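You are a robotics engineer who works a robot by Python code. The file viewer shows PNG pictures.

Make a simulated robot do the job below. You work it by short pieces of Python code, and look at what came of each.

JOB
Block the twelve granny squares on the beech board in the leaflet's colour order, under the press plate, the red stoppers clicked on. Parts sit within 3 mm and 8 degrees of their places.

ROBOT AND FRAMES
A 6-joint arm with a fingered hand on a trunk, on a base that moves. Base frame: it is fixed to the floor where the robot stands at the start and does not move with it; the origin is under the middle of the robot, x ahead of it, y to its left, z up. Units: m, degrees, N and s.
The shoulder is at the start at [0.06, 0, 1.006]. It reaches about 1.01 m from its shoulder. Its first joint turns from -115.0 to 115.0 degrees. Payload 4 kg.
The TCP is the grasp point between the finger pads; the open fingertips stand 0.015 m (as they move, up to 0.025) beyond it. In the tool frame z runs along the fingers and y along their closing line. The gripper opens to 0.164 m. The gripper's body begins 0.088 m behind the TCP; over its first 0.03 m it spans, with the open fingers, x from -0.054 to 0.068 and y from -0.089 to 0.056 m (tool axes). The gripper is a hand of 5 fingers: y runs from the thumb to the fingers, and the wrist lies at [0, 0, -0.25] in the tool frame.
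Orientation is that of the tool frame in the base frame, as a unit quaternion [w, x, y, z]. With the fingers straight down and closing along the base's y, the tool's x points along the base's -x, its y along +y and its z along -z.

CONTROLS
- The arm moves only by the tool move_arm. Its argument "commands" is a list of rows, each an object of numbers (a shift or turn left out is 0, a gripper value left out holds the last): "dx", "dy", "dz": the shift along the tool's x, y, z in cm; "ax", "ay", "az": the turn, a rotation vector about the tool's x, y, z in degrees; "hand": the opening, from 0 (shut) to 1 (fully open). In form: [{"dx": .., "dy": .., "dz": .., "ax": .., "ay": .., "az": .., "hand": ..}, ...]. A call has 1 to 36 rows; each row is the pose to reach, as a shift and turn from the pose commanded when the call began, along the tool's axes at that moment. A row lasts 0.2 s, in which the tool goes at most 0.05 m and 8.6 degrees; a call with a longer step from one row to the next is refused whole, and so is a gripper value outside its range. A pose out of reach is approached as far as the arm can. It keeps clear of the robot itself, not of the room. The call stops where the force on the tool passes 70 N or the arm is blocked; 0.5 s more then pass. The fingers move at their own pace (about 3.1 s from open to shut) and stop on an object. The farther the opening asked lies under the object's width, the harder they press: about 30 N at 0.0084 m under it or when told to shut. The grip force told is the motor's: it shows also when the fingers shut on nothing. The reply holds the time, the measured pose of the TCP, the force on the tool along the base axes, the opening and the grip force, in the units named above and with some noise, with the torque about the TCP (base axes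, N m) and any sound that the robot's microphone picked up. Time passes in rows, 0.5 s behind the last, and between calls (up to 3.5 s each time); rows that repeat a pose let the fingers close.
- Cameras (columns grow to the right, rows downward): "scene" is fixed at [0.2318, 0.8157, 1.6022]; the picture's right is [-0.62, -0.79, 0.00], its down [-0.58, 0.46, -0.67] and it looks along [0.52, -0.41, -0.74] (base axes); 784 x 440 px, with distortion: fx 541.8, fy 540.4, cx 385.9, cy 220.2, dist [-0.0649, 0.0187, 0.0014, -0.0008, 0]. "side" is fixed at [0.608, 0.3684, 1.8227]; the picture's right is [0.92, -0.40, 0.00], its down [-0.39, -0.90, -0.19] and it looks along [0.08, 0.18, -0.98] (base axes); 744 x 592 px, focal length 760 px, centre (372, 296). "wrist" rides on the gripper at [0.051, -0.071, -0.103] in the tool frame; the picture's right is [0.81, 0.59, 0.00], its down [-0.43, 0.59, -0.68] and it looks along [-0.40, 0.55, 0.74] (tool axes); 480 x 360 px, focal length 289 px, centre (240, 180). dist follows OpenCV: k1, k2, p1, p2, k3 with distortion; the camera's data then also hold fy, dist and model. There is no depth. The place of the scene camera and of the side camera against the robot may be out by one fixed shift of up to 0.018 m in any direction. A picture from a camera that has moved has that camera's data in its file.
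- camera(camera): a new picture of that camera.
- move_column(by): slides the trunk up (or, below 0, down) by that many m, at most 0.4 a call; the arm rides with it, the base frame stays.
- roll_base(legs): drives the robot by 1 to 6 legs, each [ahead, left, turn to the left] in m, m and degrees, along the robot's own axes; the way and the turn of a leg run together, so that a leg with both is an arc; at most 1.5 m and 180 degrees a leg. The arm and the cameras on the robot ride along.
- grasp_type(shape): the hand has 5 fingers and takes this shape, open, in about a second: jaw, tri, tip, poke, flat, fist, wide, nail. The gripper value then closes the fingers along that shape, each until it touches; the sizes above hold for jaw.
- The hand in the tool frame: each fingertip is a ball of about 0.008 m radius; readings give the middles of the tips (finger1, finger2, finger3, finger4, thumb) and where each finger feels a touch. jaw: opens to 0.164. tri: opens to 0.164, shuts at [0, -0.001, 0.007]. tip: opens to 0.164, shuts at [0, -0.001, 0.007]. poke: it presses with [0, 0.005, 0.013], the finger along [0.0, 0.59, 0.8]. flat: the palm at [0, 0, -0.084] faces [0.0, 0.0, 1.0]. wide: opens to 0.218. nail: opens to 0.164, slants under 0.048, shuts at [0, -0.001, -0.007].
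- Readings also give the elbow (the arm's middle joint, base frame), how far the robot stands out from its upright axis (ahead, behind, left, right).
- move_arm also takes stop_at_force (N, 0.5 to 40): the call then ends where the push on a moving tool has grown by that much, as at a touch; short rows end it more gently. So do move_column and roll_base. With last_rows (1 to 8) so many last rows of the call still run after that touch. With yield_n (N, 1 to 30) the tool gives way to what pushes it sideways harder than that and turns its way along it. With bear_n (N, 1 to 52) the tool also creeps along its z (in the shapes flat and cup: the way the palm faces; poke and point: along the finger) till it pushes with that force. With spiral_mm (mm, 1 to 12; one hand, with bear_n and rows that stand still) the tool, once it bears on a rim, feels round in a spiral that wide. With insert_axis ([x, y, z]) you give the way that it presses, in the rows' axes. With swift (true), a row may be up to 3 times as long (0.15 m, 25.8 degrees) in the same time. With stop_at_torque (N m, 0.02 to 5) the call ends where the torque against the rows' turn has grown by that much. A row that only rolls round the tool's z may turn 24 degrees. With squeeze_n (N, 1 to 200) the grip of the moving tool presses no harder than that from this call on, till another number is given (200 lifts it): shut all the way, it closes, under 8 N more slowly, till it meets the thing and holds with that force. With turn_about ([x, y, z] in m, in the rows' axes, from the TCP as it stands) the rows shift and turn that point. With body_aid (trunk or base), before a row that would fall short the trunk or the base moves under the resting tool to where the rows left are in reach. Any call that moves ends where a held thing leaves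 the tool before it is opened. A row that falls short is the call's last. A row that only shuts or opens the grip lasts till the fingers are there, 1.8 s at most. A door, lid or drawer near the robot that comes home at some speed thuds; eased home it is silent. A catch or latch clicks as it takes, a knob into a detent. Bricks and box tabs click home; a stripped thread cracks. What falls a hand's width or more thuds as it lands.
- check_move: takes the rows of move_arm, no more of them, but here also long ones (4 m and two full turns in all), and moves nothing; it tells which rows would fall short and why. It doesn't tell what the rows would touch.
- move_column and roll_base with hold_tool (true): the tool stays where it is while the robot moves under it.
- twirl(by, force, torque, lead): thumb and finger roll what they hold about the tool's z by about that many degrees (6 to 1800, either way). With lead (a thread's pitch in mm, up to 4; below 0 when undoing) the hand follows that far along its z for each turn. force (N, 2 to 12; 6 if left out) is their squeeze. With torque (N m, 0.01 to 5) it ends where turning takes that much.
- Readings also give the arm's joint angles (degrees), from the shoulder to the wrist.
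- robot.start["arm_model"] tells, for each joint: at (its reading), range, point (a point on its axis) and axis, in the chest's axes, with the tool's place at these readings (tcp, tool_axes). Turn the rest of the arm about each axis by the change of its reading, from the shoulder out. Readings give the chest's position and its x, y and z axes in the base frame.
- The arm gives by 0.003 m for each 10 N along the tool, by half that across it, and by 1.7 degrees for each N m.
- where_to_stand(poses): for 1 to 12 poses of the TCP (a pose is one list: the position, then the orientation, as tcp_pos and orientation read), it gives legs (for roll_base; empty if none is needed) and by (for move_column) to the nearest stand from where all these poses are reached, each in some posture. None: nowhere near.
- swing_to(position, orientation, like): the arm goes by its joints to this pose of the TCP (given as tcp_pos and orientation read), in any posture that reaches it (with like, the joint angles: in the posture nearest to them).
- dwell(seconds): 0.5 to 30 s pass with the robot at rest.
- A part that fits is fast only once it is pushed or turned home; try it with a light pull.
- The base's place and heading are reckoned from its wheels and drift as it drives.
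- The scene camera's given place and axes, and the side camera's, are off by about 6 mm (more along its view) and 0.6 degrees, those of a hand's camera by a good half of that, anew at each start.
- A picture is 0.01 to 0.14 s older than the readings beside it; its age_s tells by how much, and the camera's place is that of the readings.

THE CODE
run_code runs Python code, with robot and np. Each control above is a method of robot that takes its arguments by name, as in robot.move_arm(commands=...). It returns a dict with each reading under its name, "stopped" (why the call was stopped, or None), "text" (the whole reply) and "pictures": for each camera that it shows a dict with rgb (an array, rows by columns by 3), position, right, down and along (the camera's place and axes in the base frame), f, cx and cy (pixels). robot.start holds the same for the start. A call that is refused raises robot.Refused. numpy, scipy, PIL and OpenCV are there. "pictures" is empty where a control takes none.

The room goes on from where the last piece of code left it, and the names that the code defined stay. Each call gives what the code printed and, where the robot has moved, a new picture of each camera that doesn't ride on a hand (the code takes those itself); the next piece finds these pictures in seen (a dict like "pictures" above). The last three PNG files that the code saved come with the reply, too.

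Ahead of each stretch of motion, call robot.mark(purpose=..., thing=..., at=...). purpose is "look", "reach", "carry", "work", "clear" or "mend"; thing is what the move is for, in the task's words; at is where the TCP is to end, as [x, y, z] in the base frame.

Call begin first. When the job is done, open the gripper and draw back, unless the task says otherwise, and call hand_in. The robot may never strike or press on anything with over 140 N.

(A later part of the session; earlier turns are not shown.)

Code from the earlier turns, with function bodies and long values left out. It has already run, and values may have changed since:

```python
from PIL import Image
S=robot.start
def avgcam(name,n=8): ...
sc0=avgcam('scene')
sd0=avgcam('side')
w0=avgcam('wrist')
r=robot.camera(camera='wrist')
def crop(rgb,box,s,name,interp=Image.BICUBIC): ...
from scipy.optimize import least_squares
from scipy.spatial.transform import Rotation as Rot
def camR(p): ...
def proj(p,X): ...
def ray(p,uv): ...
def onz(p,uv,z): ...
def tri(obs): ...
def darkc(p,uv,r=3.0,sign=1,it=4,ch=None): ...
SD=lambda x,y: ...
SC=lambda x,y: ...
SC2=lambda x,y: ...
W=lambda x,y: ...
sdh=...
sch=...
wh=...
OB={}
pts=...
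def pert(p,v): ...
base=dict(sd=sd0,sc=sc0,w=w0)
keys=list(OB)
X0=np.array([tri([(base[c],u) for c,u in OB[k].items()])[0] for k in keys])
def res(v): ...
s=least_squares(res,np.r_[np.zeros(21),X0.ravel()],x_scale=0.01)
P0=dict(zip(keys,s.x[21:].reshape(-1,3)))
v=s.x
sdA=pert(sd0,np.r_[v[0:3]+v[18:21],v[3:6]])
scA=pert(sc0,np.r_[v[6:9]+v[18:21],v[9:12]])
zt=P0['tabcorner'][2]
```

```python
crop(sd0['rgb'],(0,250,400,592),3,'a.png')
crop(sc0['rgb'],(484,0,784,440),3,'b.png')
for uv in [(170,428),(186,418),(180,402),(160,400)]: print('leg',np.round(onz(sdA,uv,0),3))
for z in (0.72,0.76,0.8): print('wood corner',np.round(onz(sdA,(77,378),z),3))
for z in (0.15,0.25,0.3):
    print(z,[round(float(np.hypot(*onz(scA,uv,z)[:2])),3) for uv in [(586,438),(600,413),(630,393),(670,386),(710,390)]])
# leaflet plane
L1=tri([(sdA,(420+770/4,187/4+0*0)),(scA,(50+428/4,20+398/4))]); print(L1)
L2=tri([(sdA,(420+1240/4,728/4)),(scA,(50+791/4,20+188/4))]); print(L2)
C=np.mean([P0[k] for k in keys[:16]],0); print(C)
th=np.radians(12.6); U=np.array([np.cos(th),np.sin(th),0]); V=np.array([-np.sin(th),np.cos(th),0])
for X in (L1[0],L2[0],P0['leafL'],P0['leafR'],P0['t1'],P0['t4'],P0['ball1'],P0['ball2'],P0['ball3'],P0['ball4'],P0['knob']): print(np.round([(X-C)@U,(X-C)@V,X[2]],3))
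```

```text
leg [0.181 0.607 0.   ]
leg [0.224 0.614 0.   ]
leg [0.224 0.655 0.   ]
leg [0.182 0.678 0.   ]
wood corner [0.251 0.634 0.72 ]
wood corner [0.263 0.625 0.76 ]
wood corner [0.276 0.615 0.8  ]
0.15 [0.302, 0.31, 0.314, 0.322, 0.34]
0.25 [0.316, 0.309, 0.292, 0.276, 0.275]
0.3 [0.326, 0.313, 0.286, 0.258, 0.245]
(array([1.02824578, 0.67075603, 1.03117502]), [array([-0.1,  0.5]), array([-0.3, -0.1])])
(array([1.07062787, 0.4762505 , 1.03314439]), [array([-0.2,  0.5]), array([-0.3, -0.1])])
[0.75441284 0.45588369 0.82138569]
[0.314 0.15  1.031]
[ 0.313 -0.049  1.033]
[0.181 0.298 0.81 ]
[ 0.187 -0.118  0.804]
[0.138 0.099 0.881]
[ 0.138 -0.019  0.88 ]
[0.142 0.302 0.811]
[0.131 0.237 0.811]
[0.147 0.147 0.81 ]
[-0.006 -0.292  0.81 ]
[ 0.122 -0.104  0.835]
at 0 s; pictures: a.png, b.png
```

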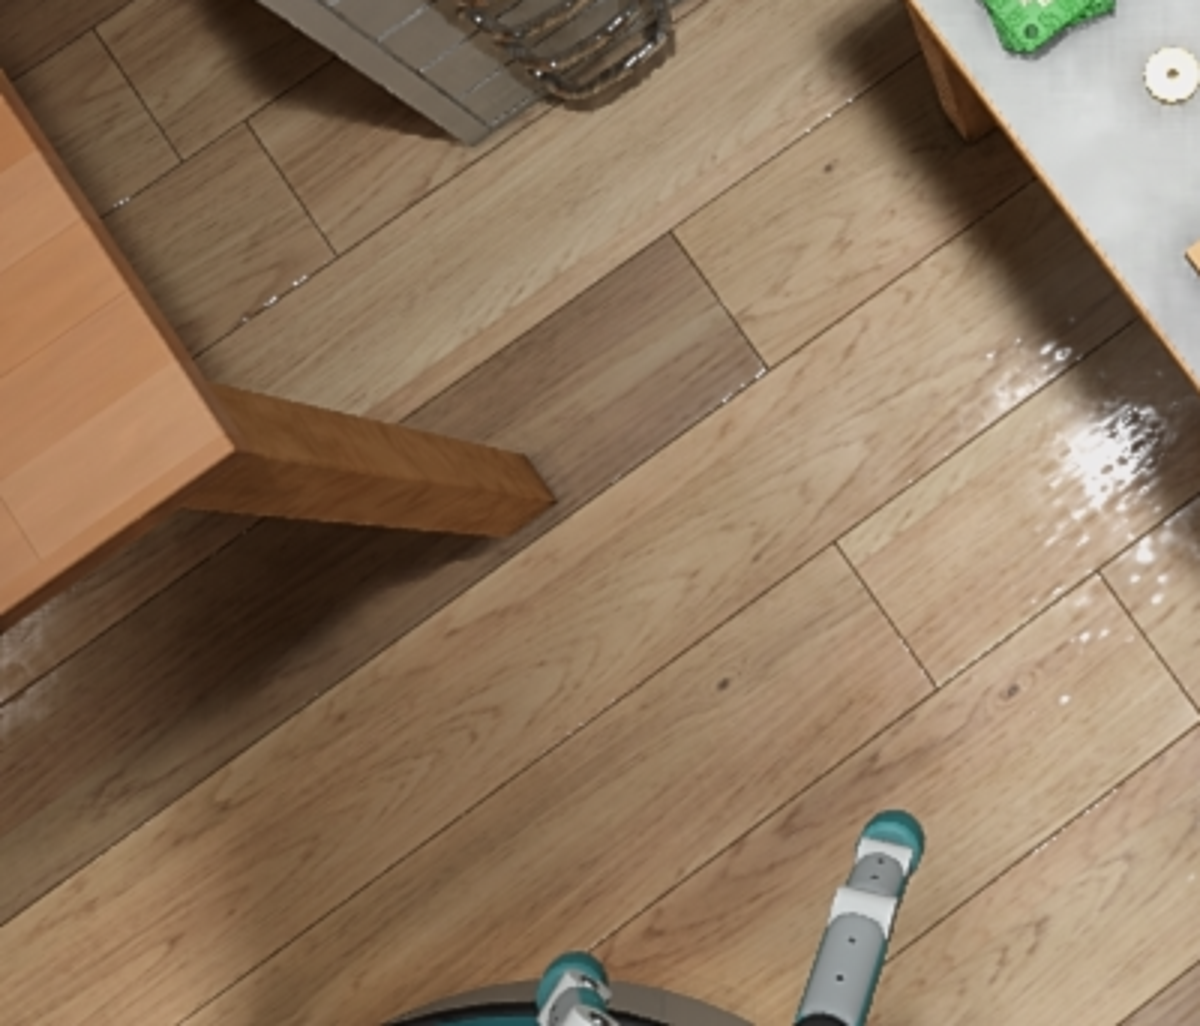

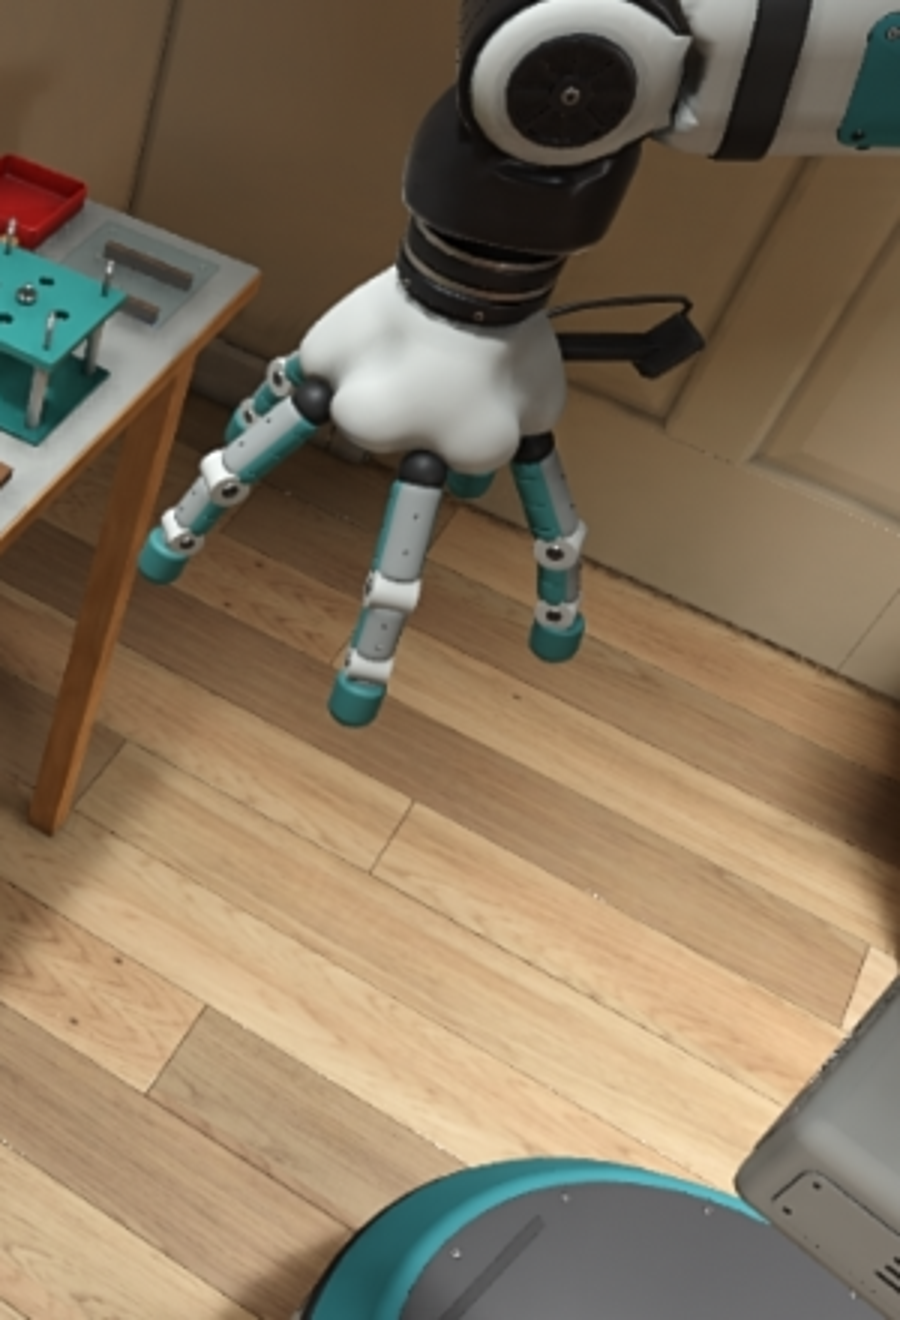

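```python
robot.mark(purpose='reach',thing='pins',at=[0.812,0.507,1.07])
r=robot.roll_base(legs=[[0.36,0.25,0]]); print(r['text'])
r=robot.grasp_type(shape='tri'); print(r['text'])
w1=avgcam('wrist'); crop(w1['rgb'],(0,0,480,360),3,'a.png')
print({k:v for k,v in w1.items() if k!='rgb'})
print(robot.camera(camera='wrist').keys())
```

```text
time: 2.7
tcp_pos: [0.8087, 0.5003, 1.0721]
orientation: [0.001, -0.001, 1.0, -0.001]
force: [-0.2, -0.6, 0.2]
torque: [-0.01, 0.05, -0.01]
width: 0.1641
finger_force: 0.0
shape: jaw
fingertips: [[0.0848, -0.0282, 0.0066], [0.053, 0.0734, 0.0074], [-0.0528, 0.0727, 0.0071], [-0.0853, -0.0285, 0.007], [-0.0001, -0.0895, 0.0066]]
joint angles: [-33.1, 3.6, 0.0, 96.4, 0.0, 80.0, -56.9]
elbow: [0.4667, 0.2767, 1.3554]
trunk travel left (down, up): [-0.534, 0.456]
robot x, y, heading: [0.3586, 0.2457, 0.2]
stands out: [0.547, 0.322, 0.341, 0.308]
chest position: [0.358, 0.2459, 1.0058]
chest axes: [[1.0, 0.0029, -0.0002], [-0.0029, 1.0, -0.0013], [0.0002, 0.0013, 1.0]]
time: 3.6
tcp_pos: [0.8095, 0.5022, 1.0722]
orientation: [0.0, -0.001, 1.0, -0.001]
force: [-0.1, -0.6, 0.3]
torque: [0.0, -0.01, -0.03]
width: 0.1641
finger_force: 0.0
shape: tri
fingertips: [[0.112, -0.0376, -0.0106], [0.053, 0.0734, 0.0074], [-0.0528, 0.0727, 0.0071], [-0.1122, -0.0376, -0.0102], [-0.0001, -0.0895, 0.0066]]
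joint angles: [-33.2, 3.8, 0.0, 96.3, 0.0, 80.0, -56.8]
elbow: [0.4725, 0.2772, 1.3559]
trunk travel left (down, up): [-0.534, 0.456]
robot x, y, heading: [0.3587, 0.2457, 0.2]
stands out: [0.577, 0.322, 0.342, 0.308]
chest position: [0.3594, 0.2452, 1.0067]
chest axes: [[1.0, 0.0029, -0.0008], [-0.0029, 1.0, -0.0016], [0.0008, 0.0016, 1.0]]
{'position': array([0.7576, 0.4314, 1.1767]), 'right': array([-0.8114,  0.5846,  0.0013]), 'down': array([0.4322, 0.5984, 0.6746]), 'along': array([ 0.3935,  0.5478, -0.7383]), 'f': 288.8, 'cx': 240.0, 'cy': 180.0, 'age_s': 0.064}
dict_keys(['stopped', 'text', 'taken', 'pictures'])
at 4 s; pictures: scene, side, a.png
```

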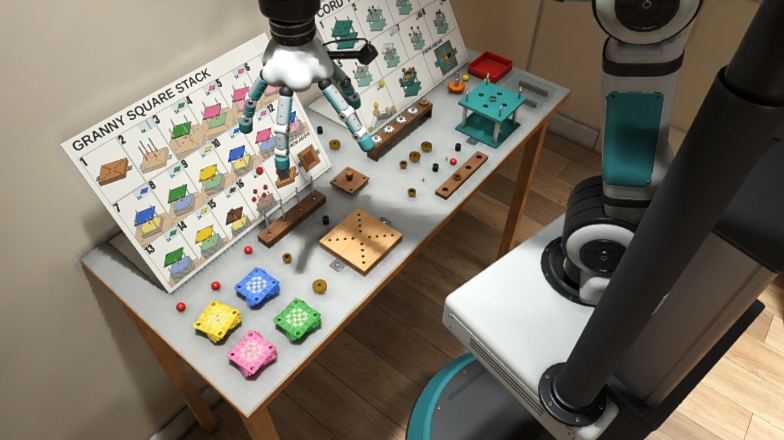

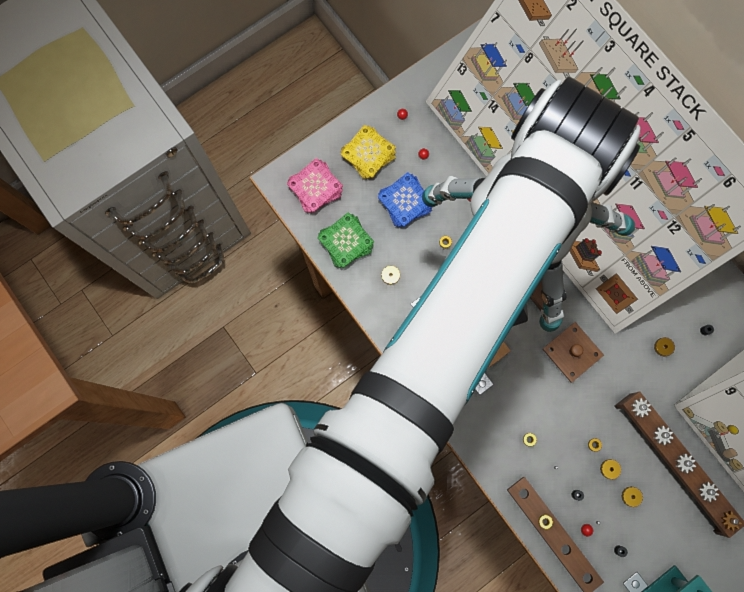

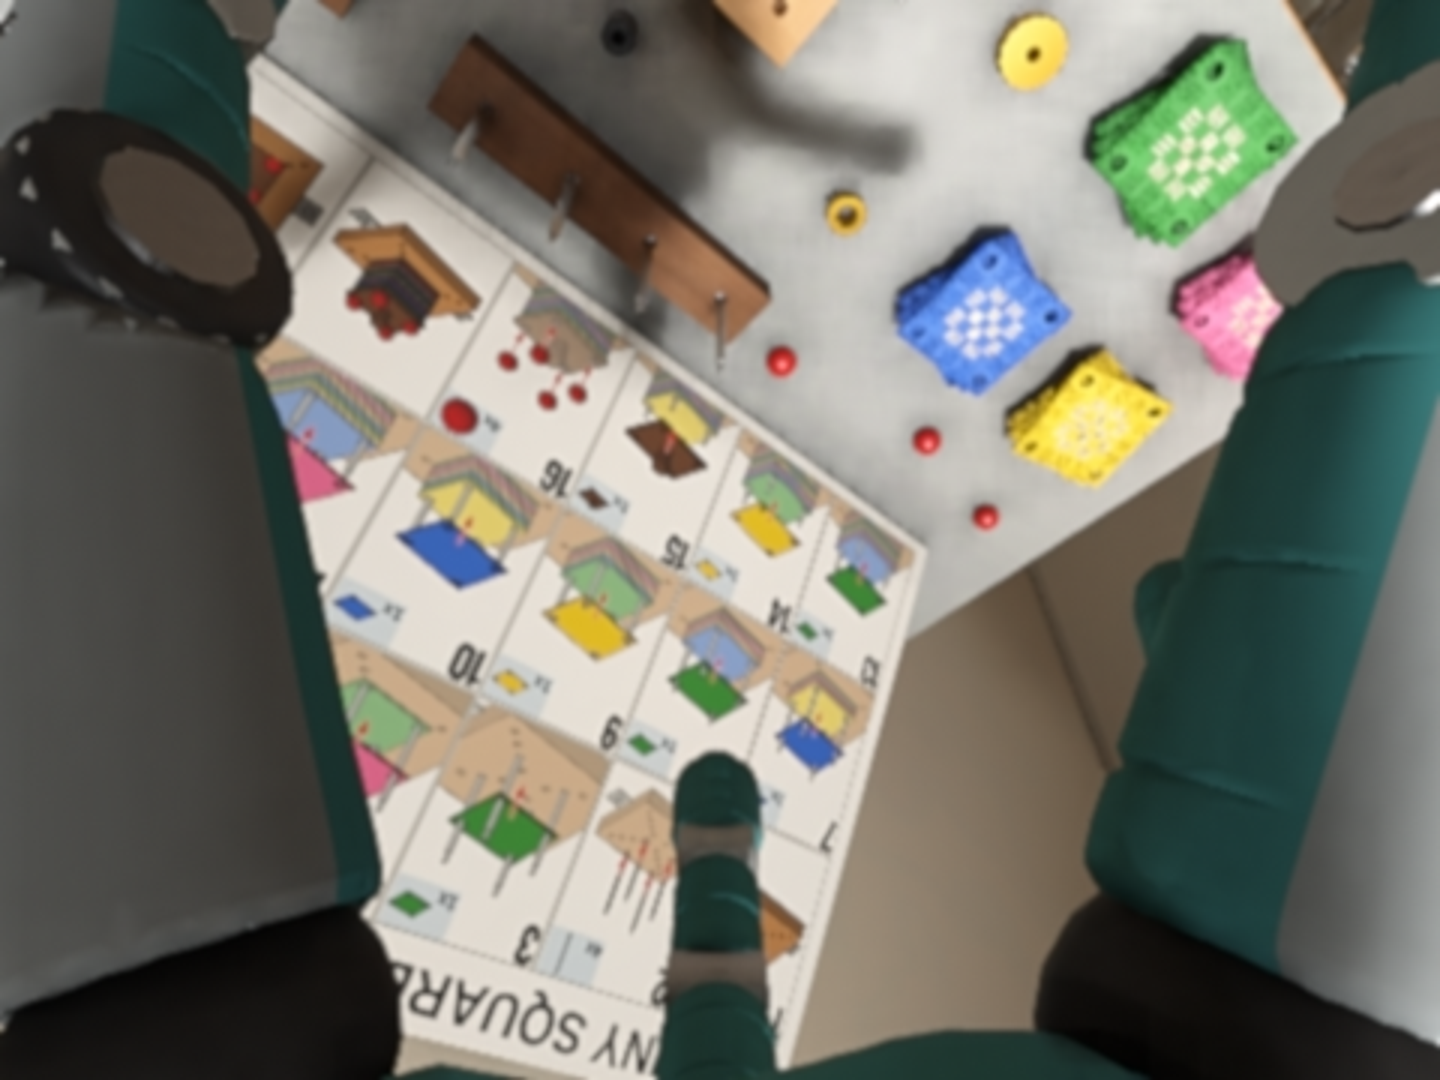

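```python
ps=[robot.camera(camera='wrist') for i in range(6)]
for q in ps:
    p=q['pictures']['wrist']; print(p['position'],p['right'],p['along'],p['age_s'],p['rgb'].astype(float).mean(), q['taken'])
print(np.abs(ps[0]['pictures']['wrist']['rgb'].astype(float)-ps[1]['pictures']['wrist']['rgb']).mean())
sc1=avgcam('scene')
crop(sc1['rgb'],(220,0,400,200),6,'b.png')
crop(w1['rgb'],(280,0,460,180),7,'a.png')
crop(w1['rgb'],(130,0,290,140),8,'c.png')
print(robot.check_move(commands=[dict(dz=20,az=-80)]))
```

```text
[0.7576 0.4314 1.1767] [-0.8114  0.5846  0.0013] [ 0.3935  0.5478 -0.7383] 0.064 108.84311342592592 
[0.7576 0.4314 1.1767] [-0.8114  0.5846  0.0013] [ 0.3935  0.5478 -0.7383] 0.064 130.22151813271606 
[0.7576 0.4314 1.1767] [-0.8114  0.5846  0.0013] [ 0.3935  0.5478 -0.7383] 0.064 106.64905478395062 
[0.7576 0.4314 1.1767] [-0.8114  0.5846  0.0013] [ 0.3935  0.5478 -0.7383] 0.064 117.85075617283951 
[0.7576 0.4314 1.1767] [-0.8114  0.5846  0.0013] [ 0.3935  0.5478 -0.7383] 0.064 112.12779320987654 
[0.7576 0.4314 1.1767] [-0.8114  0.5846  0.0013] [ 0.3935  0.5478 -0.7383] 0.064 116.10313657407407 
21.378528163580246
{'stopped': None, 'text': 'every row is in reach\nfingertips at the last pose, as now bent (base frame): [[0.826, 0.384, 0.883], [0.728, 0.461, 0.866], [0.746, 0.565, 0.866], [0.864, 0.605, 0.883], [0.897, 0.485, 0.866]]', 'every row is in reach': '', 'fingertips at the last pose, as now bent (base frame)': [[0.826, 0.384, 0.883], [0.728, 0.461, 0.866], [0.746, 0.565, 0.866], [0.864, 0.605, 0.883], [0.897, 0.485, 0.866]], 'pictures': {}}
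at 4 s; pictures: scene, side, b.png, a.png, c.png
```

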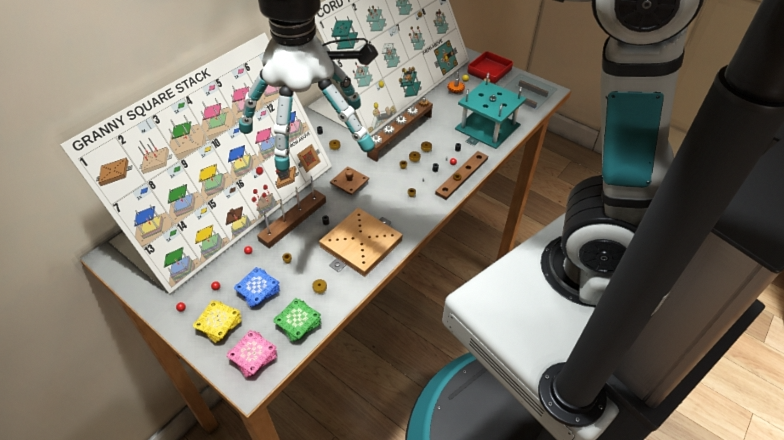

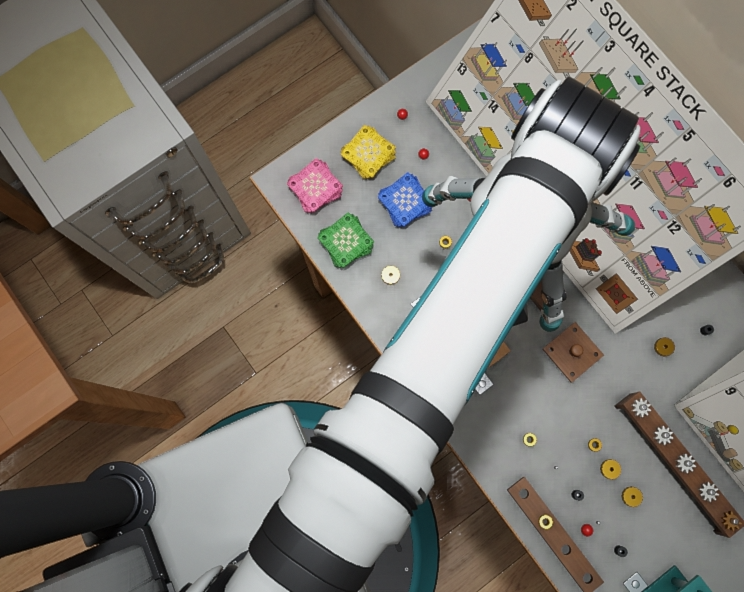

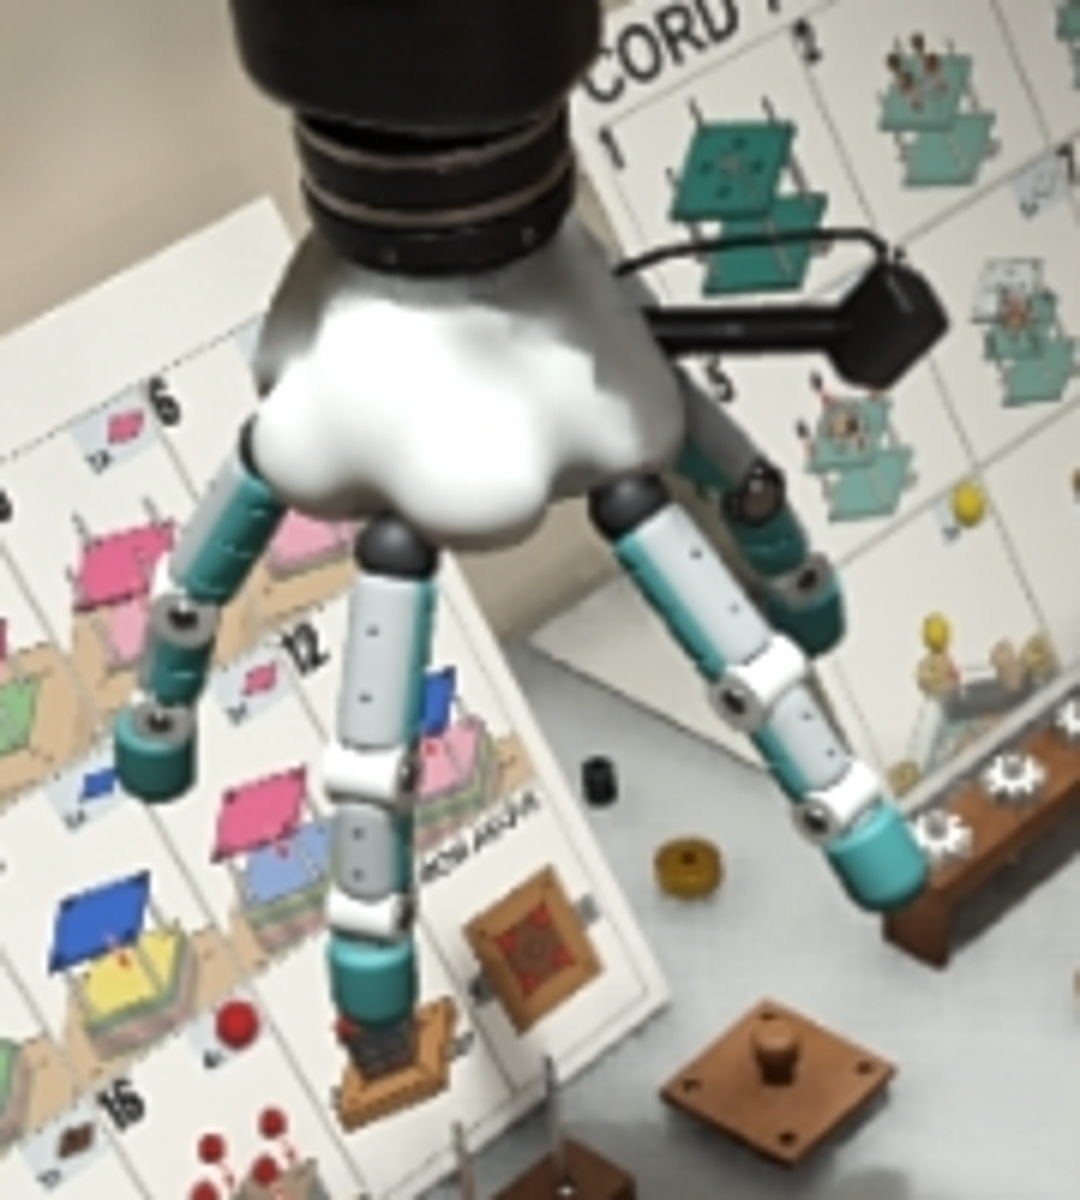

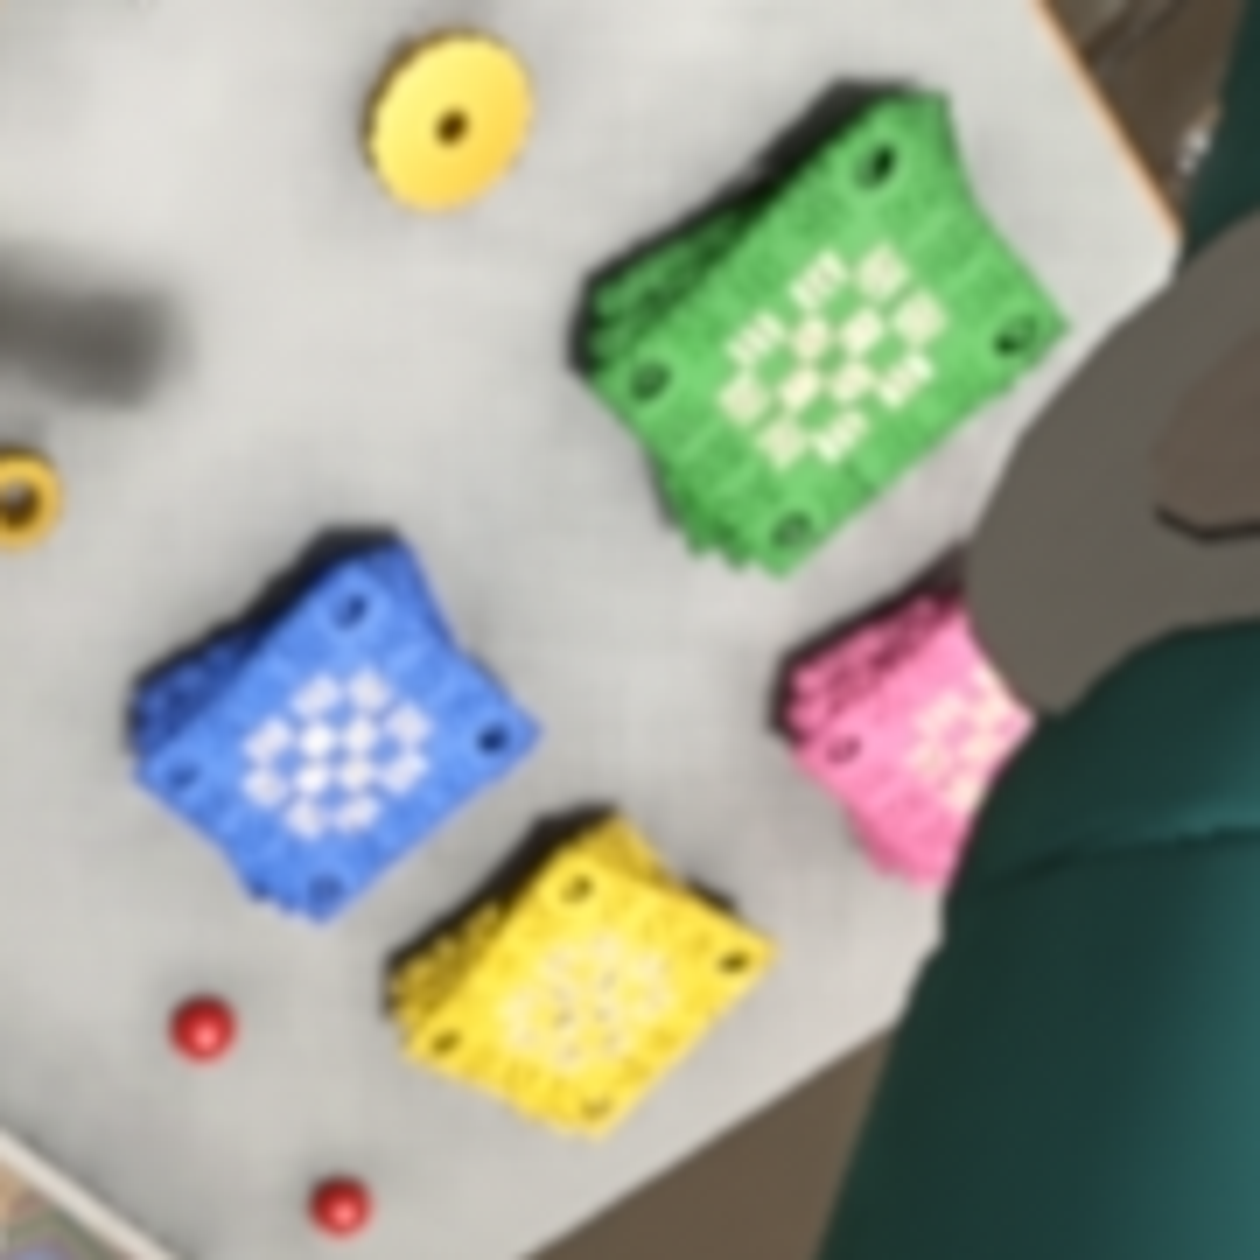

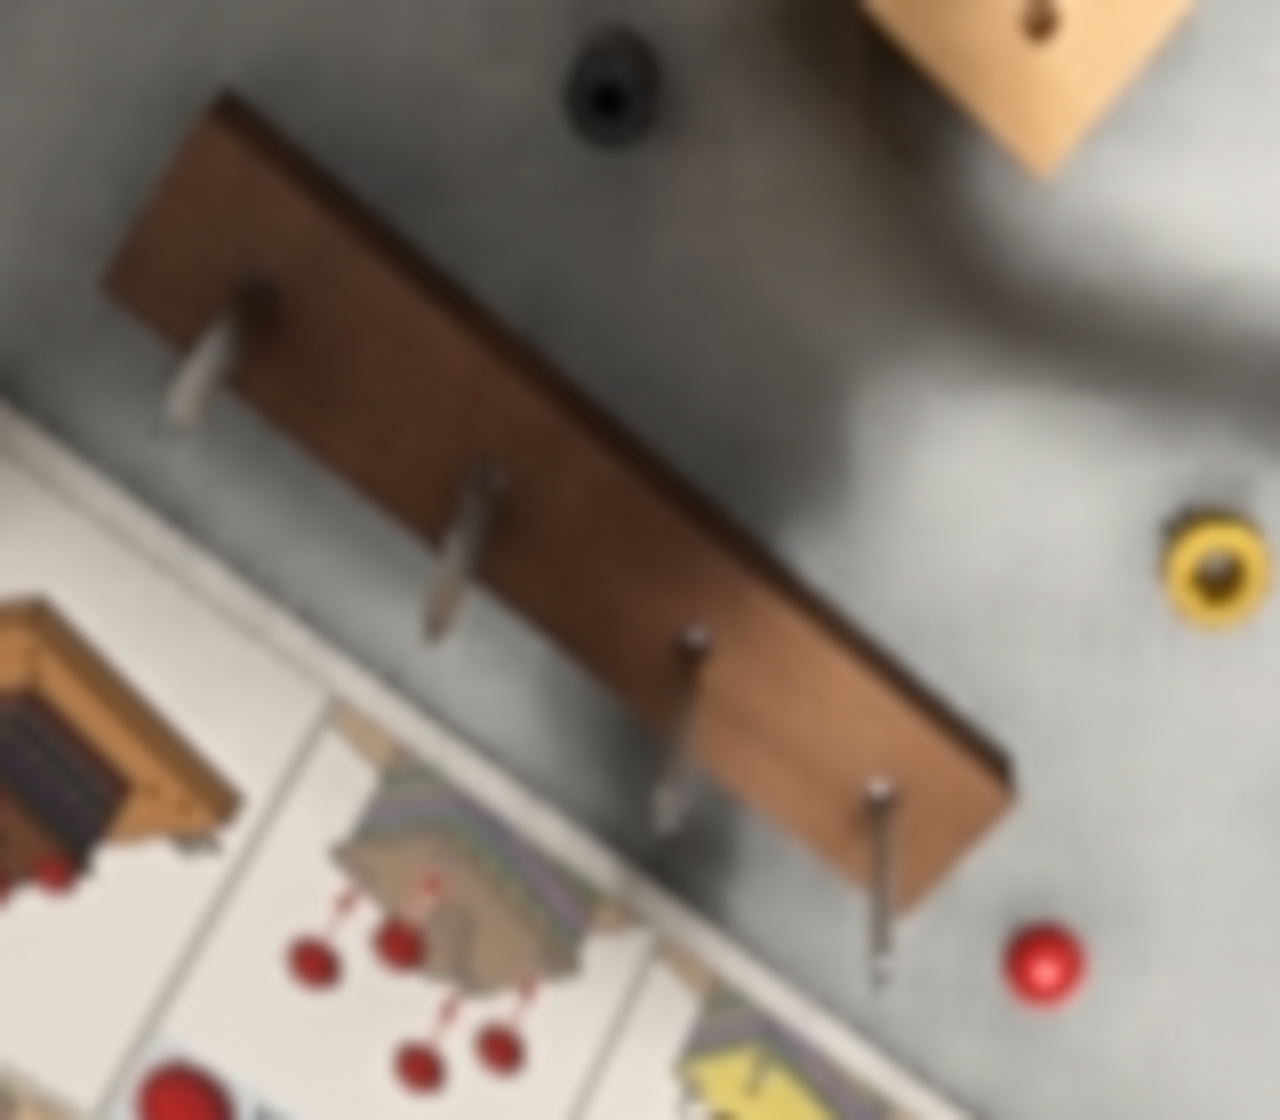

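```python
A7=lambda x,y:np.array([280+x/7,y/7]); C8=lambda x,y:np.array([130+x/8,y/8])
w1obs={'gC':A7(876,165),'gD':A7(1016,338),'gA':A7(791,531),'gB':A7(648,381),'bC':A7(349,608),'bD':A7(491,740),'bA':A7(323,890),'bB':A7(181,776),
'yC':A7(577,888),'yD':A7(733,962),'yB':A7(444,1043),'pB':A7(843,748),'ball2':A7(203,1029),'ball1':A7(340,1207),'ball3':C8(1045,964),'gearw':A7(451,126),'A3':C8(1039,20),
'h1':C8(880,795),'h2':C8(694,645),'h3':C8(483,482),'t1':C8(878,990),'t2':C8(660,832),'t3':C8(431,642),'t4':C8(168,435),'leafL':W(927,548)}
for k,u in w1obs.items(): OB[k]['w1']=u
CAM={'sd':sd0,'sc':sc0,'w':w0,'w1':w1}
def qR(q): return Rot.from_quat([q[1],q[2],q[3],q[0]]).as_matrix()
# nominal mount from readings
def mount(p,r):
    R=qR(r['orientation']); return R.T@(p['position']-np.array(r['tcp_pos'])), R.T@camR(p)
m1=mount(w1,r); m0=mount(w0,S); print(m0,m1)
MT=(m0[0]+m1[0])/2; MR=Rot.from_matrix([m0[1],m1[1]]).mean().as_matrix()
def toolof(p):
    R=camR(p)@MR.T; return p['position']-R@MT,R
def mkcam(pos,R,mv=np.zeros(6)):
    Rc=R@Rot.from_rotvec(mv[3:]).as_matrix()@MR
    return dict(position=pos+R@(MT+mv[:3]),right=Rc[:,0],down=Rc[:,1],along=Rc[:,2],f=288.8,cx=240.,cy=180.)
TOOL={'w':toolof(w0),'w1':toolof(w1)}
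SIG={}
def bundle(verbose=True):
    global P,MV,sdA,scA,WC
    keys=[k for k in OB if len(OB[k])>=2]; wv=list(TOOL)
    X0=np.array([P[k] if k in P else tri([((WC[c] if c in WC else mkcam(*TOOL[c],MV)) if c in TOOL else dict(sd=sdA,sc=scA)[c],u) for c,u in OB[k].items()])[0] for k in keys])
    n0=24+6*len(wv); d=np.radians
    def cams(v):
        cs=dict(sd=pert(sd0,np.r_[v[0:3]+v[18:21],v[3:6]]),sc=pert(sc0,np.r_[v[6:9]+v[18:21],v[9:12]]))
        for i,c in enumerate(wv):
            e=v[24+6*i:30+6*i]; pos,R=TOOL[c]; pos=pos+e[:3]; R=Rot.from_rotvec(e[3:]).as_matrix()@R
            if c=='w':
                Rz=Rot.from_rotvec([0,0,v[23]]).as_matrix(); pos=Rz@pos+np.r_[v[21:23],0]; R=Rz@R
            cs[c]=mkcam(pos,R,v[12:18])
        return cs
    idx={c:[i for i,k in enumerate(keys) if c in OB[k]] for c in ['sd','sc']+wv}
    uv={c:np.array([OB[keys[i]][c] for i in idx[c]]) for c in idx}
    sg={c:np.array([SIG.get((keys[i],c),0.2 if keys[i][0] in 'ABCD' else 0.5) for i in idx[c]])[:,None] for c in idx}
    def res(v):
        cs=cams(v); X=v[n0:].reshape(-1,3); r=[]
        for c in idx:
            if idx[c]: r.append(((proj(cs[c],X[idx[c]])-uv[c])/sg[c]).ravel())
        r+=[v[0:3]/0.005,v[3:6]/d(.45),v[6:9]/0.005,v[9:12]/d(.45),v[12:15]/0.002,v[15:18]/d(.25),v[18:21]/0.008,v[21:23]/0.006,v[23:24]/d(.5)]
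        e=v[24:n0].reshape(-1,6); r+=[(e[:,:3]/0.0005).ravel(),(e[:,3:]/d(.1)).ravel()]
        zs=X[:16,2]; r.append((zs-zs.mean())/0.0001)
        r+=[f(cs,v[12:18],dict(zip(keys,X))) for f in EXTRA]
        return np.concatenate(r)
    s=least_squares(res,np.r_[np.zeros(n0),X0.ravel()],x_scale=0.01,loss='soft_l1',f_scale=2)
    v=s.x; cs=cams(v); P.update(dict(zip(keys,v[n0:].reshape(-1,3)))); MV=v[12:18]; sdA=cs['sd']; scA=cs['sc']; WC={c:cs[c] for c in wv}
    if verbose:
        cov=np.linalg.inv(s.jac.T@s.jac); sd=np.sqrt(np.diag(cov))
        print('cost',round(s.cost,1),'n',len(s.fun),'mount mm',np.round(MV[:3]*1e3,2),'+-',np.round(sd[12:15]*1e3,2),'deg',np.round(np.degrees(MV[3:]),2),'odo',np.round(v[21:24],4))
        print('view err',{c:np.round(np.r_[v[24+6*i:27+6*i]*1e3,np.degrees(v[27+6*i:30+6*i])],2).tolist() for i,c in enumerate(wv)})
        for c in idx:
            if idx[c]:
                e=proj(cs[c],np.array([P[keys[i]] for i in idx[c]]))-uv[c]
                print(c,'rms',round(float(np.sqrt((e**2).mean())),2),[(keys[i],np.round(x,1).tolist()) for i,x in zip(idx[c],e) if np.abs(x).max()>1.2])
P=dict(P0); MV=np.zeros(6); WC={}; EXTRA=[]
bundle()
for k in ['A1','B1','C1','D1','h1','h2','h3','h4','t1','t2','t3','t4','gA','ball1','tabcorner']: print(k,np.round(P[k],4))
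```

```text
(array([ 0.0516    , -0.07130866, -0.10425759]), array([[ 0.80929227, -0.43256845, -0.39740478],
       [ 0.58740511,  0.59467083,  0.5489279 ],
       [-0.00112386, -0.67768071,  0.73535542]])) (array([ 0.0520417 , -0.07090492, -0.1043583 ]), array([[ 0.8101798 , -0.43344426, -0.39463245],
       [ 0.58617627,  0.5962405 ,  0.54853865],
       [-0.00246508, -0.67573911,  0.73713674]]))
cost 30.3 n 370 mount mm [-0.2   0.05 -0.52] +- [1.97 1.96 2.  ] deg [-0.16 -0.01  0.02] odo [-0.0015 -0.0036  0.001 ]
view err {'w': [-0.01, -0.02, 0.03, -0.01, 0.01, 0.01], 'w1': [0.02, 0.03, 0.01, 0.03, -0.01, -0.01]}
sd rms 0.2 []
sc rms 0.17 []
w rms 0.3 [('tab1', [-1.8, -0.2])]
w1 rms 0.2 []
A1 [0.7653 0.476  0.825 ]
B1 [0.7745 0.4358 0.825 ]
C1 [0.7342 0.4266 0.825 ]
D1 [0.725  0.4669 0.825 ]
h1 [0.8623 0.5781 0.8245]
h2 [0.8709 0.5393 0.8259]
h3 [0.88   0.5012 0.826 ]
h4 [0.8889 0.4625 0.825 ]
t1 [0.8621 0.5775 0.8841]
t2 [0.8712 0.5392 0.8846]
t3 [0.8795 0.5012 0.8835]
t4 [0.8878 0.4629 0.8831]
gA [0.6897 0.6605 0.8296]
ball1 [0.8219 0.775  0.8144]
tabcorner [0.5912 0.7777 0.8041]
at 4 s; pictures: none, as the robot has not moved
```

```python
from scipy.spatial.transform import Slerp
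from scipy.interpolate import PchipInterpolator
def Ryaw(psi):
    a=np.radians(psi); y=np.array([np.cos(a),np.sin(a),0]); z=np.array([0,0,-1.]); return np.array([np.cross(y,z),y,z]).T
def yawof(R): return np.degrees(np.arctan2(R[1,1],R[0,1]))
ST=dict(pos=np.array([0.8092,0.5015,1.0721]),R=Rot.from_matrix([qR([0.001,-0.001,1,-0.001]),qR([0,-0.001,1,-0.001]),TOOL['w1'][1]]).mean().as_matrix(),hand=1.0)
LOG=[]
def torow(pos,R,hand=None):
    d=ST['R'].T@(np.array(pos)-ST['pos'])*100; a=np.degrees(Rot.from_matrix(ST['R'].T@R).as_rotvec())
    row=dict(dx=d[0],dy=d[1],dz=d[2],ax=a[0],ay=a[1],az=a[2])
    if hand is not None: row['hand']=hand
    return {k:round(float(v),4) for k,v in row.items()}
def brief(r):
    R=qR(r['orientation']); e=(np.array(r['tcp_pos'])-ST['pos'])*1e3
    print('t',r['time'],'pos',r['tcp_pos'],'err',np.round(e,1),np.round(np.degrees(Rot.from_matrix(R@ST['R'].T).as_rotvec()),2),'F',r['force'],'T',r['torque'],'w',r['width'],'ff',r['finger_force'],'stop',r['stopped'])
    std=('time','tcp_pos','orientation','force:','torque','width','finger_force','shape','fingertips','joint angles','elbow','trunk travel','robot x','stands out','chest')
    for l in r['text'].split('\n'):
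        if not l.startswith(std): print('   >',l)
def run(poses,**kw):
    global r
    rows=[torow(*p) for p in poses]
    r=robot.move_arm(commands=rows,**kw)
    ST['pos']=np.array(poses[-1][0],float); ST['R']=poses[-1][1]
    for p in poses:
        if len(p)>2 and p[2] is not None: ST['hand']=p[2]
    brief(r); LOG.append((dict(ST),{k:v for k,v in r.items() if k!='pictures'}))
    if r['stopped'] or 'bear_n' in kw or 'yield_n' in kw:
        ST['aim']=(ST['pos'].copy(),ST['R'].copy()); ST['pos']=np.array(r['tcp_pos'])
    return r
def path(wps,R1=None,hand=None,v=0.035,w=7.5,nmin=2,rot=(0,1),hand_from=0.0,rad=0.02):
    """polyline through wps with rounded corners, eased; turn between fractions rot of the way"""
    pts=[ST['pos']]+[np.array(p,float) for p in wps]; dense=[pts[0]]
    for i in range(1,len(pts)-1):
        a,b,c=pts[i-1:i+2]; la,lc=np.linalg.norm(b-a),np.linalg.norm(c-b)
        if la<1e-6 or lc<1e-6: continue
        p0=b+(a-b)/la*min(rad,la/2); p2=b+(c-b)/lc*min(rad,lc/2)
        dense+=[(1-t)**2*p0+2*t*(1-t)*b+t*t*p2 for t in np.linspace(0,1,9)]
    dense=np.array(dense+[pts[-1]]); s=np.r_[0,np.cumsum(np.linalg.norm(np.diff(dense,axis=0),axis=1)+1e-9)]
    R1=ST['R'] if R1 is None else R1; rv=Rot.from_matrix(ST['R'].T@R1).as_rotvec(); ang=np.degrees(np.linalg.norm(rv))
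    for n in range(nmin,60):
        t=np.arange(n+1)/n; f=0.35*t+0.65*(3*t*t-2*t**3); g=np.clip((f-rot[0])/(rot[1]-rot[0]),0,1)
        if np.diff(f).max()*s[-1]<=v and np.diff(g).max()*ang<=w: break
    out=[]
    for fi,gi in zip(f[1:],g[1:]):
        p=np.array([np.interp(fi*s[-1],s,dense[:,k]) for k in range(3)])
        out.append((p,ST['R']@Rot.from_rotvec(rv*gi).as_matrix(),hand if fi>=hand_from else None))
    return out
VIEWS={'w':w0,'w1':w1}
def look(name,n=4,show=True,s=3):
    p=avgcam('wrist',n); VIEWS[name]=p; p['st']=dict(ST); p['r']={k:v for k,v in r.items() if k!='pictures'}
    tp,tR=toolof(p); p['tool']=(tp,tR)
    print(name,'cam-derived tool - cmd mm',np.round((tp-ST['pos'])*1e3,2),'deg',np.round(np.degrees(Rot.from_matrix(tR@ST['R'].T).as_rotvec()),2))
    if show: crop(p['rgb'],(0,0,480,360),s,'a.png')
    return p
PS=12.6
tg=np.r_[P['t4'][:2],0.912]
robot.mark(purpose='reach',thing='first pin',at=tg.tolist())
run(path([tg+[-0.005,0,0.05],tg],Ryaw(PS),hand=0.16,nmin=15,rot=(0,0.9),rad=0.04))
print(r['fingertips'],r['joint angles'])
w2=look('w2')
```

```text
t 8.1 pos [0.888, 0.4638, 0.9133] err [0.2 0.9 1.3] [ 0.23  0.11 -0.01] F [0.4, -0.5, -0.4] T [0.01, -0.03, 0.01] w 0.0266 ff 0.0 stop None
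   > joints allow a turn about the tool's z of: [160.0, -180.0]
[[0.1117, -0.0355, -0.0101], [0.0128, 0.0156, 0.0065], [-0.0134, 0.017, 0.0064], [-0.1124, -0.0361, -0.0104], [-0.0001, -0.0206, 0.0071]] [-24.7, 17.7, 0.0, 101.9, 0.2, 60.3, 12.1]
w2 cam-derived tool - cmd mm [ 0.38 -0.28  0.46] deg [ 0.03  0.01 -0.15]
at 8 s; pictures: scene, side, a.png
```

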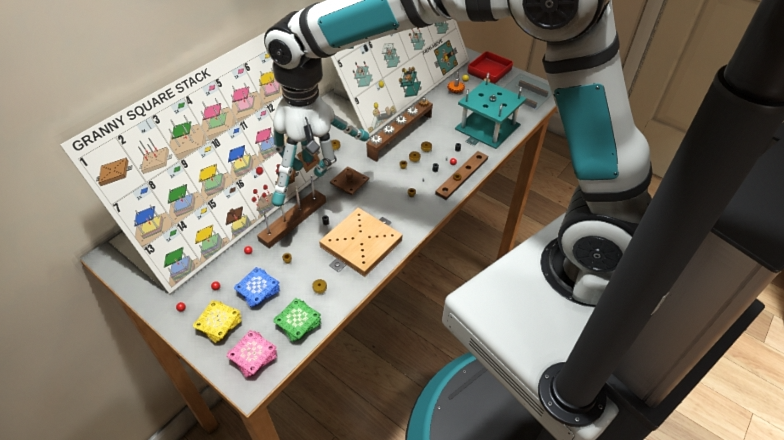

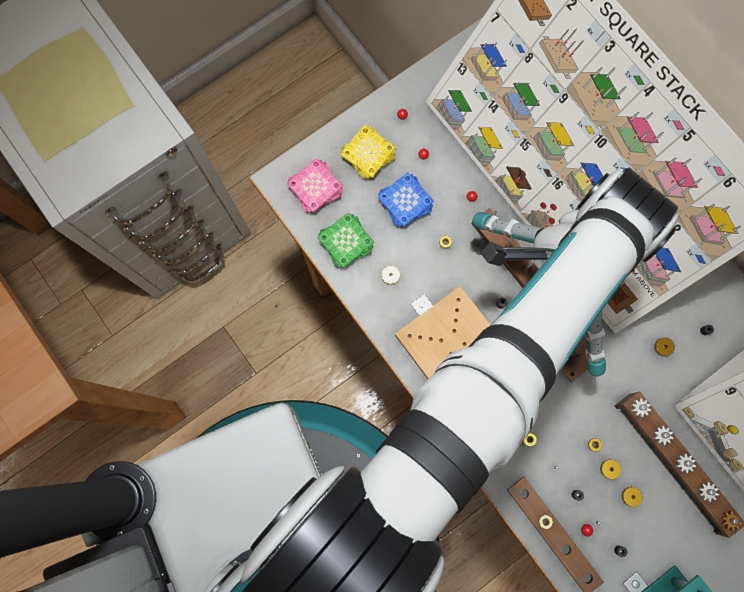

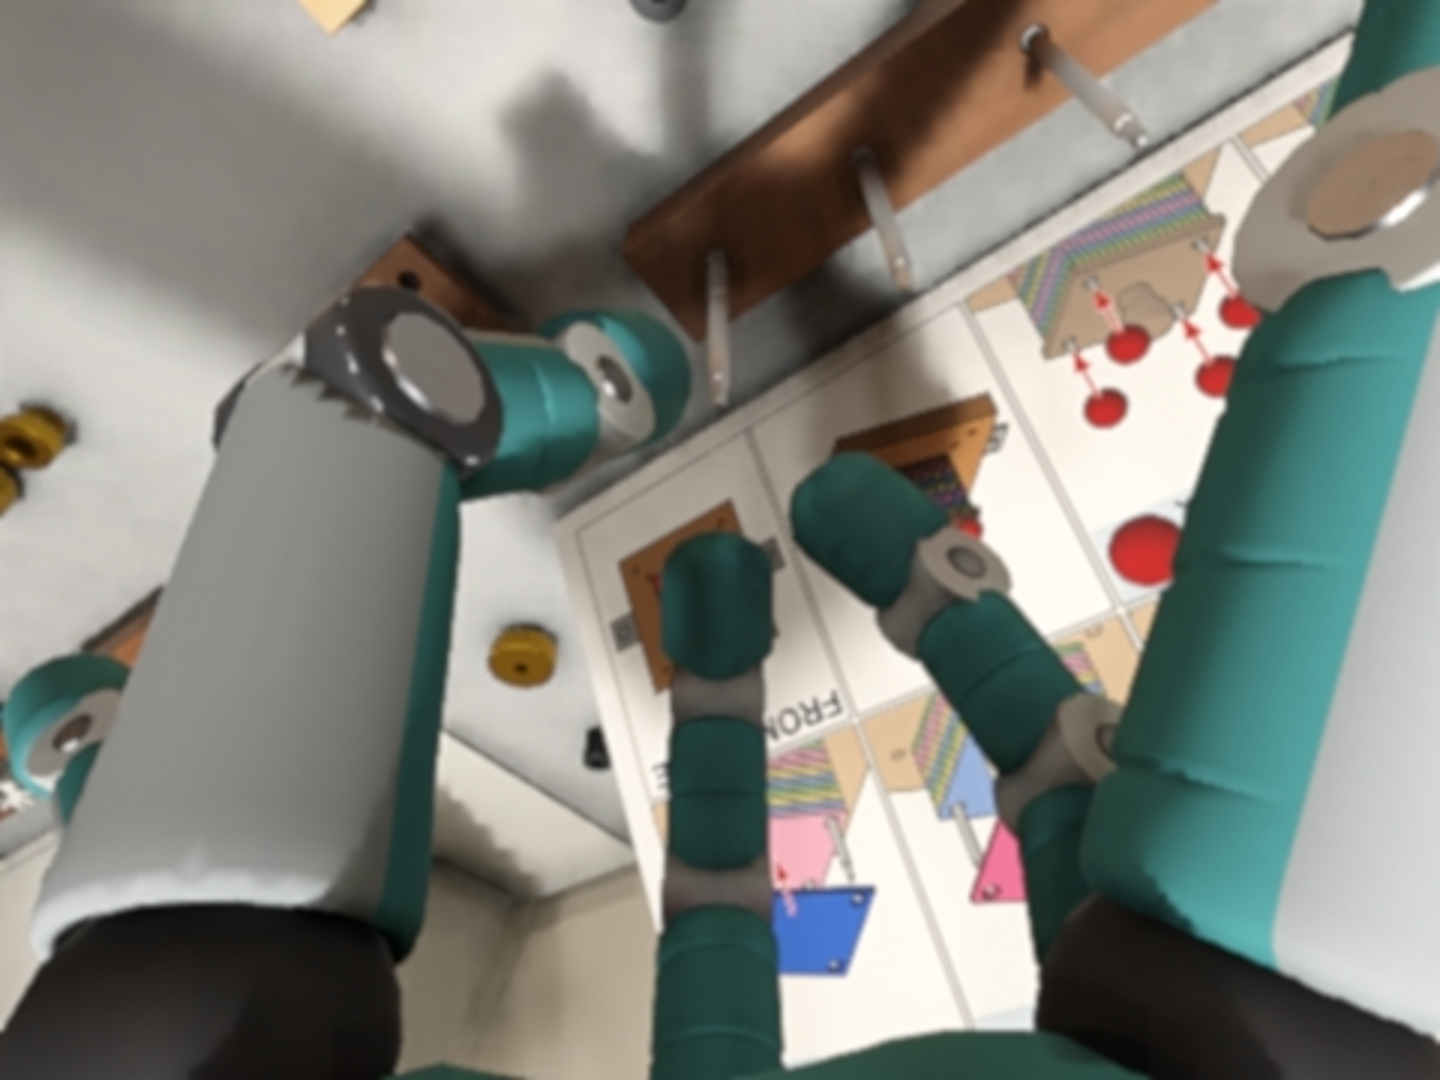

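```python
from PIL import ImageDraw
def overlay(p,cam,box,s,name,pts=(),balls=(),lines=(),gamma=1.0):
    a=np.clip(p['rgb'],0,255); a=255*(a/255)**gamma
    im=Image.fromarray(a.astype(np.uint8)).crop(box); im=im.resize((int(im.width*s),int(im.height*s)),Image.BICUBIC); d=ImageDraw.Draw(im)
    T=lambda X:(proj(cam,X)-np.array(box[:2]))*s
    for X in pts:
        u,v=T(X)[0]; d.line([u-5,v,u+5,v],fill=(255,0,255)); d.line([u,v-5,u,v+5],fill=(255,0,255))
    for X,rad in balls:
        n=X-cam['position']; D=np.linalg.norm(n); n/=D; a=np.cross(n,[0.3,0.2,1]); a/=np.linalg.norm(a); b=np.cross(n,a)
        t=np.linspace(0,2*np.pi,60); rr=rad/np.sqrt(1-(rad/D)**2)
        d.line([tuple(x) for x in T(X+rr*(np.outer(np.cos(t),a)+np.outer(np.sin(t),b)))],fill=(255,255,0))
    for L in lines: d.line([tuple(x) for x in T(np.array(L))],fill=(255,0,0))
    im.save(name)
TOOL['w2']=w2['tool']; c2=mkcam(*TOOL['w2'],MV)
tips=[TOOL['w2'][0]+TOOL['w2'][1]@np.array(t) for t in r['fingertips']]
overlay(w2,c2,(160,0,400,240),6,'a.png',pts=[P[k] for k in ['h2','h3','h4','t2','t3','t4']],balls=[(t,0.008) for t in tips],gamma=0.7)
overlay(w2,c2,(80,0,240,120),6,'b.png',pts=[P[k] for k in ['plA','plD']],gamma=0.7)
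overlay(w2,c2,(130,160,250,280),6,'c.png',pts=[P[k] for k in ['leafR']],gamma=1)
```

```text
at 8 s; pictures: a.png, b.png, c.png
```

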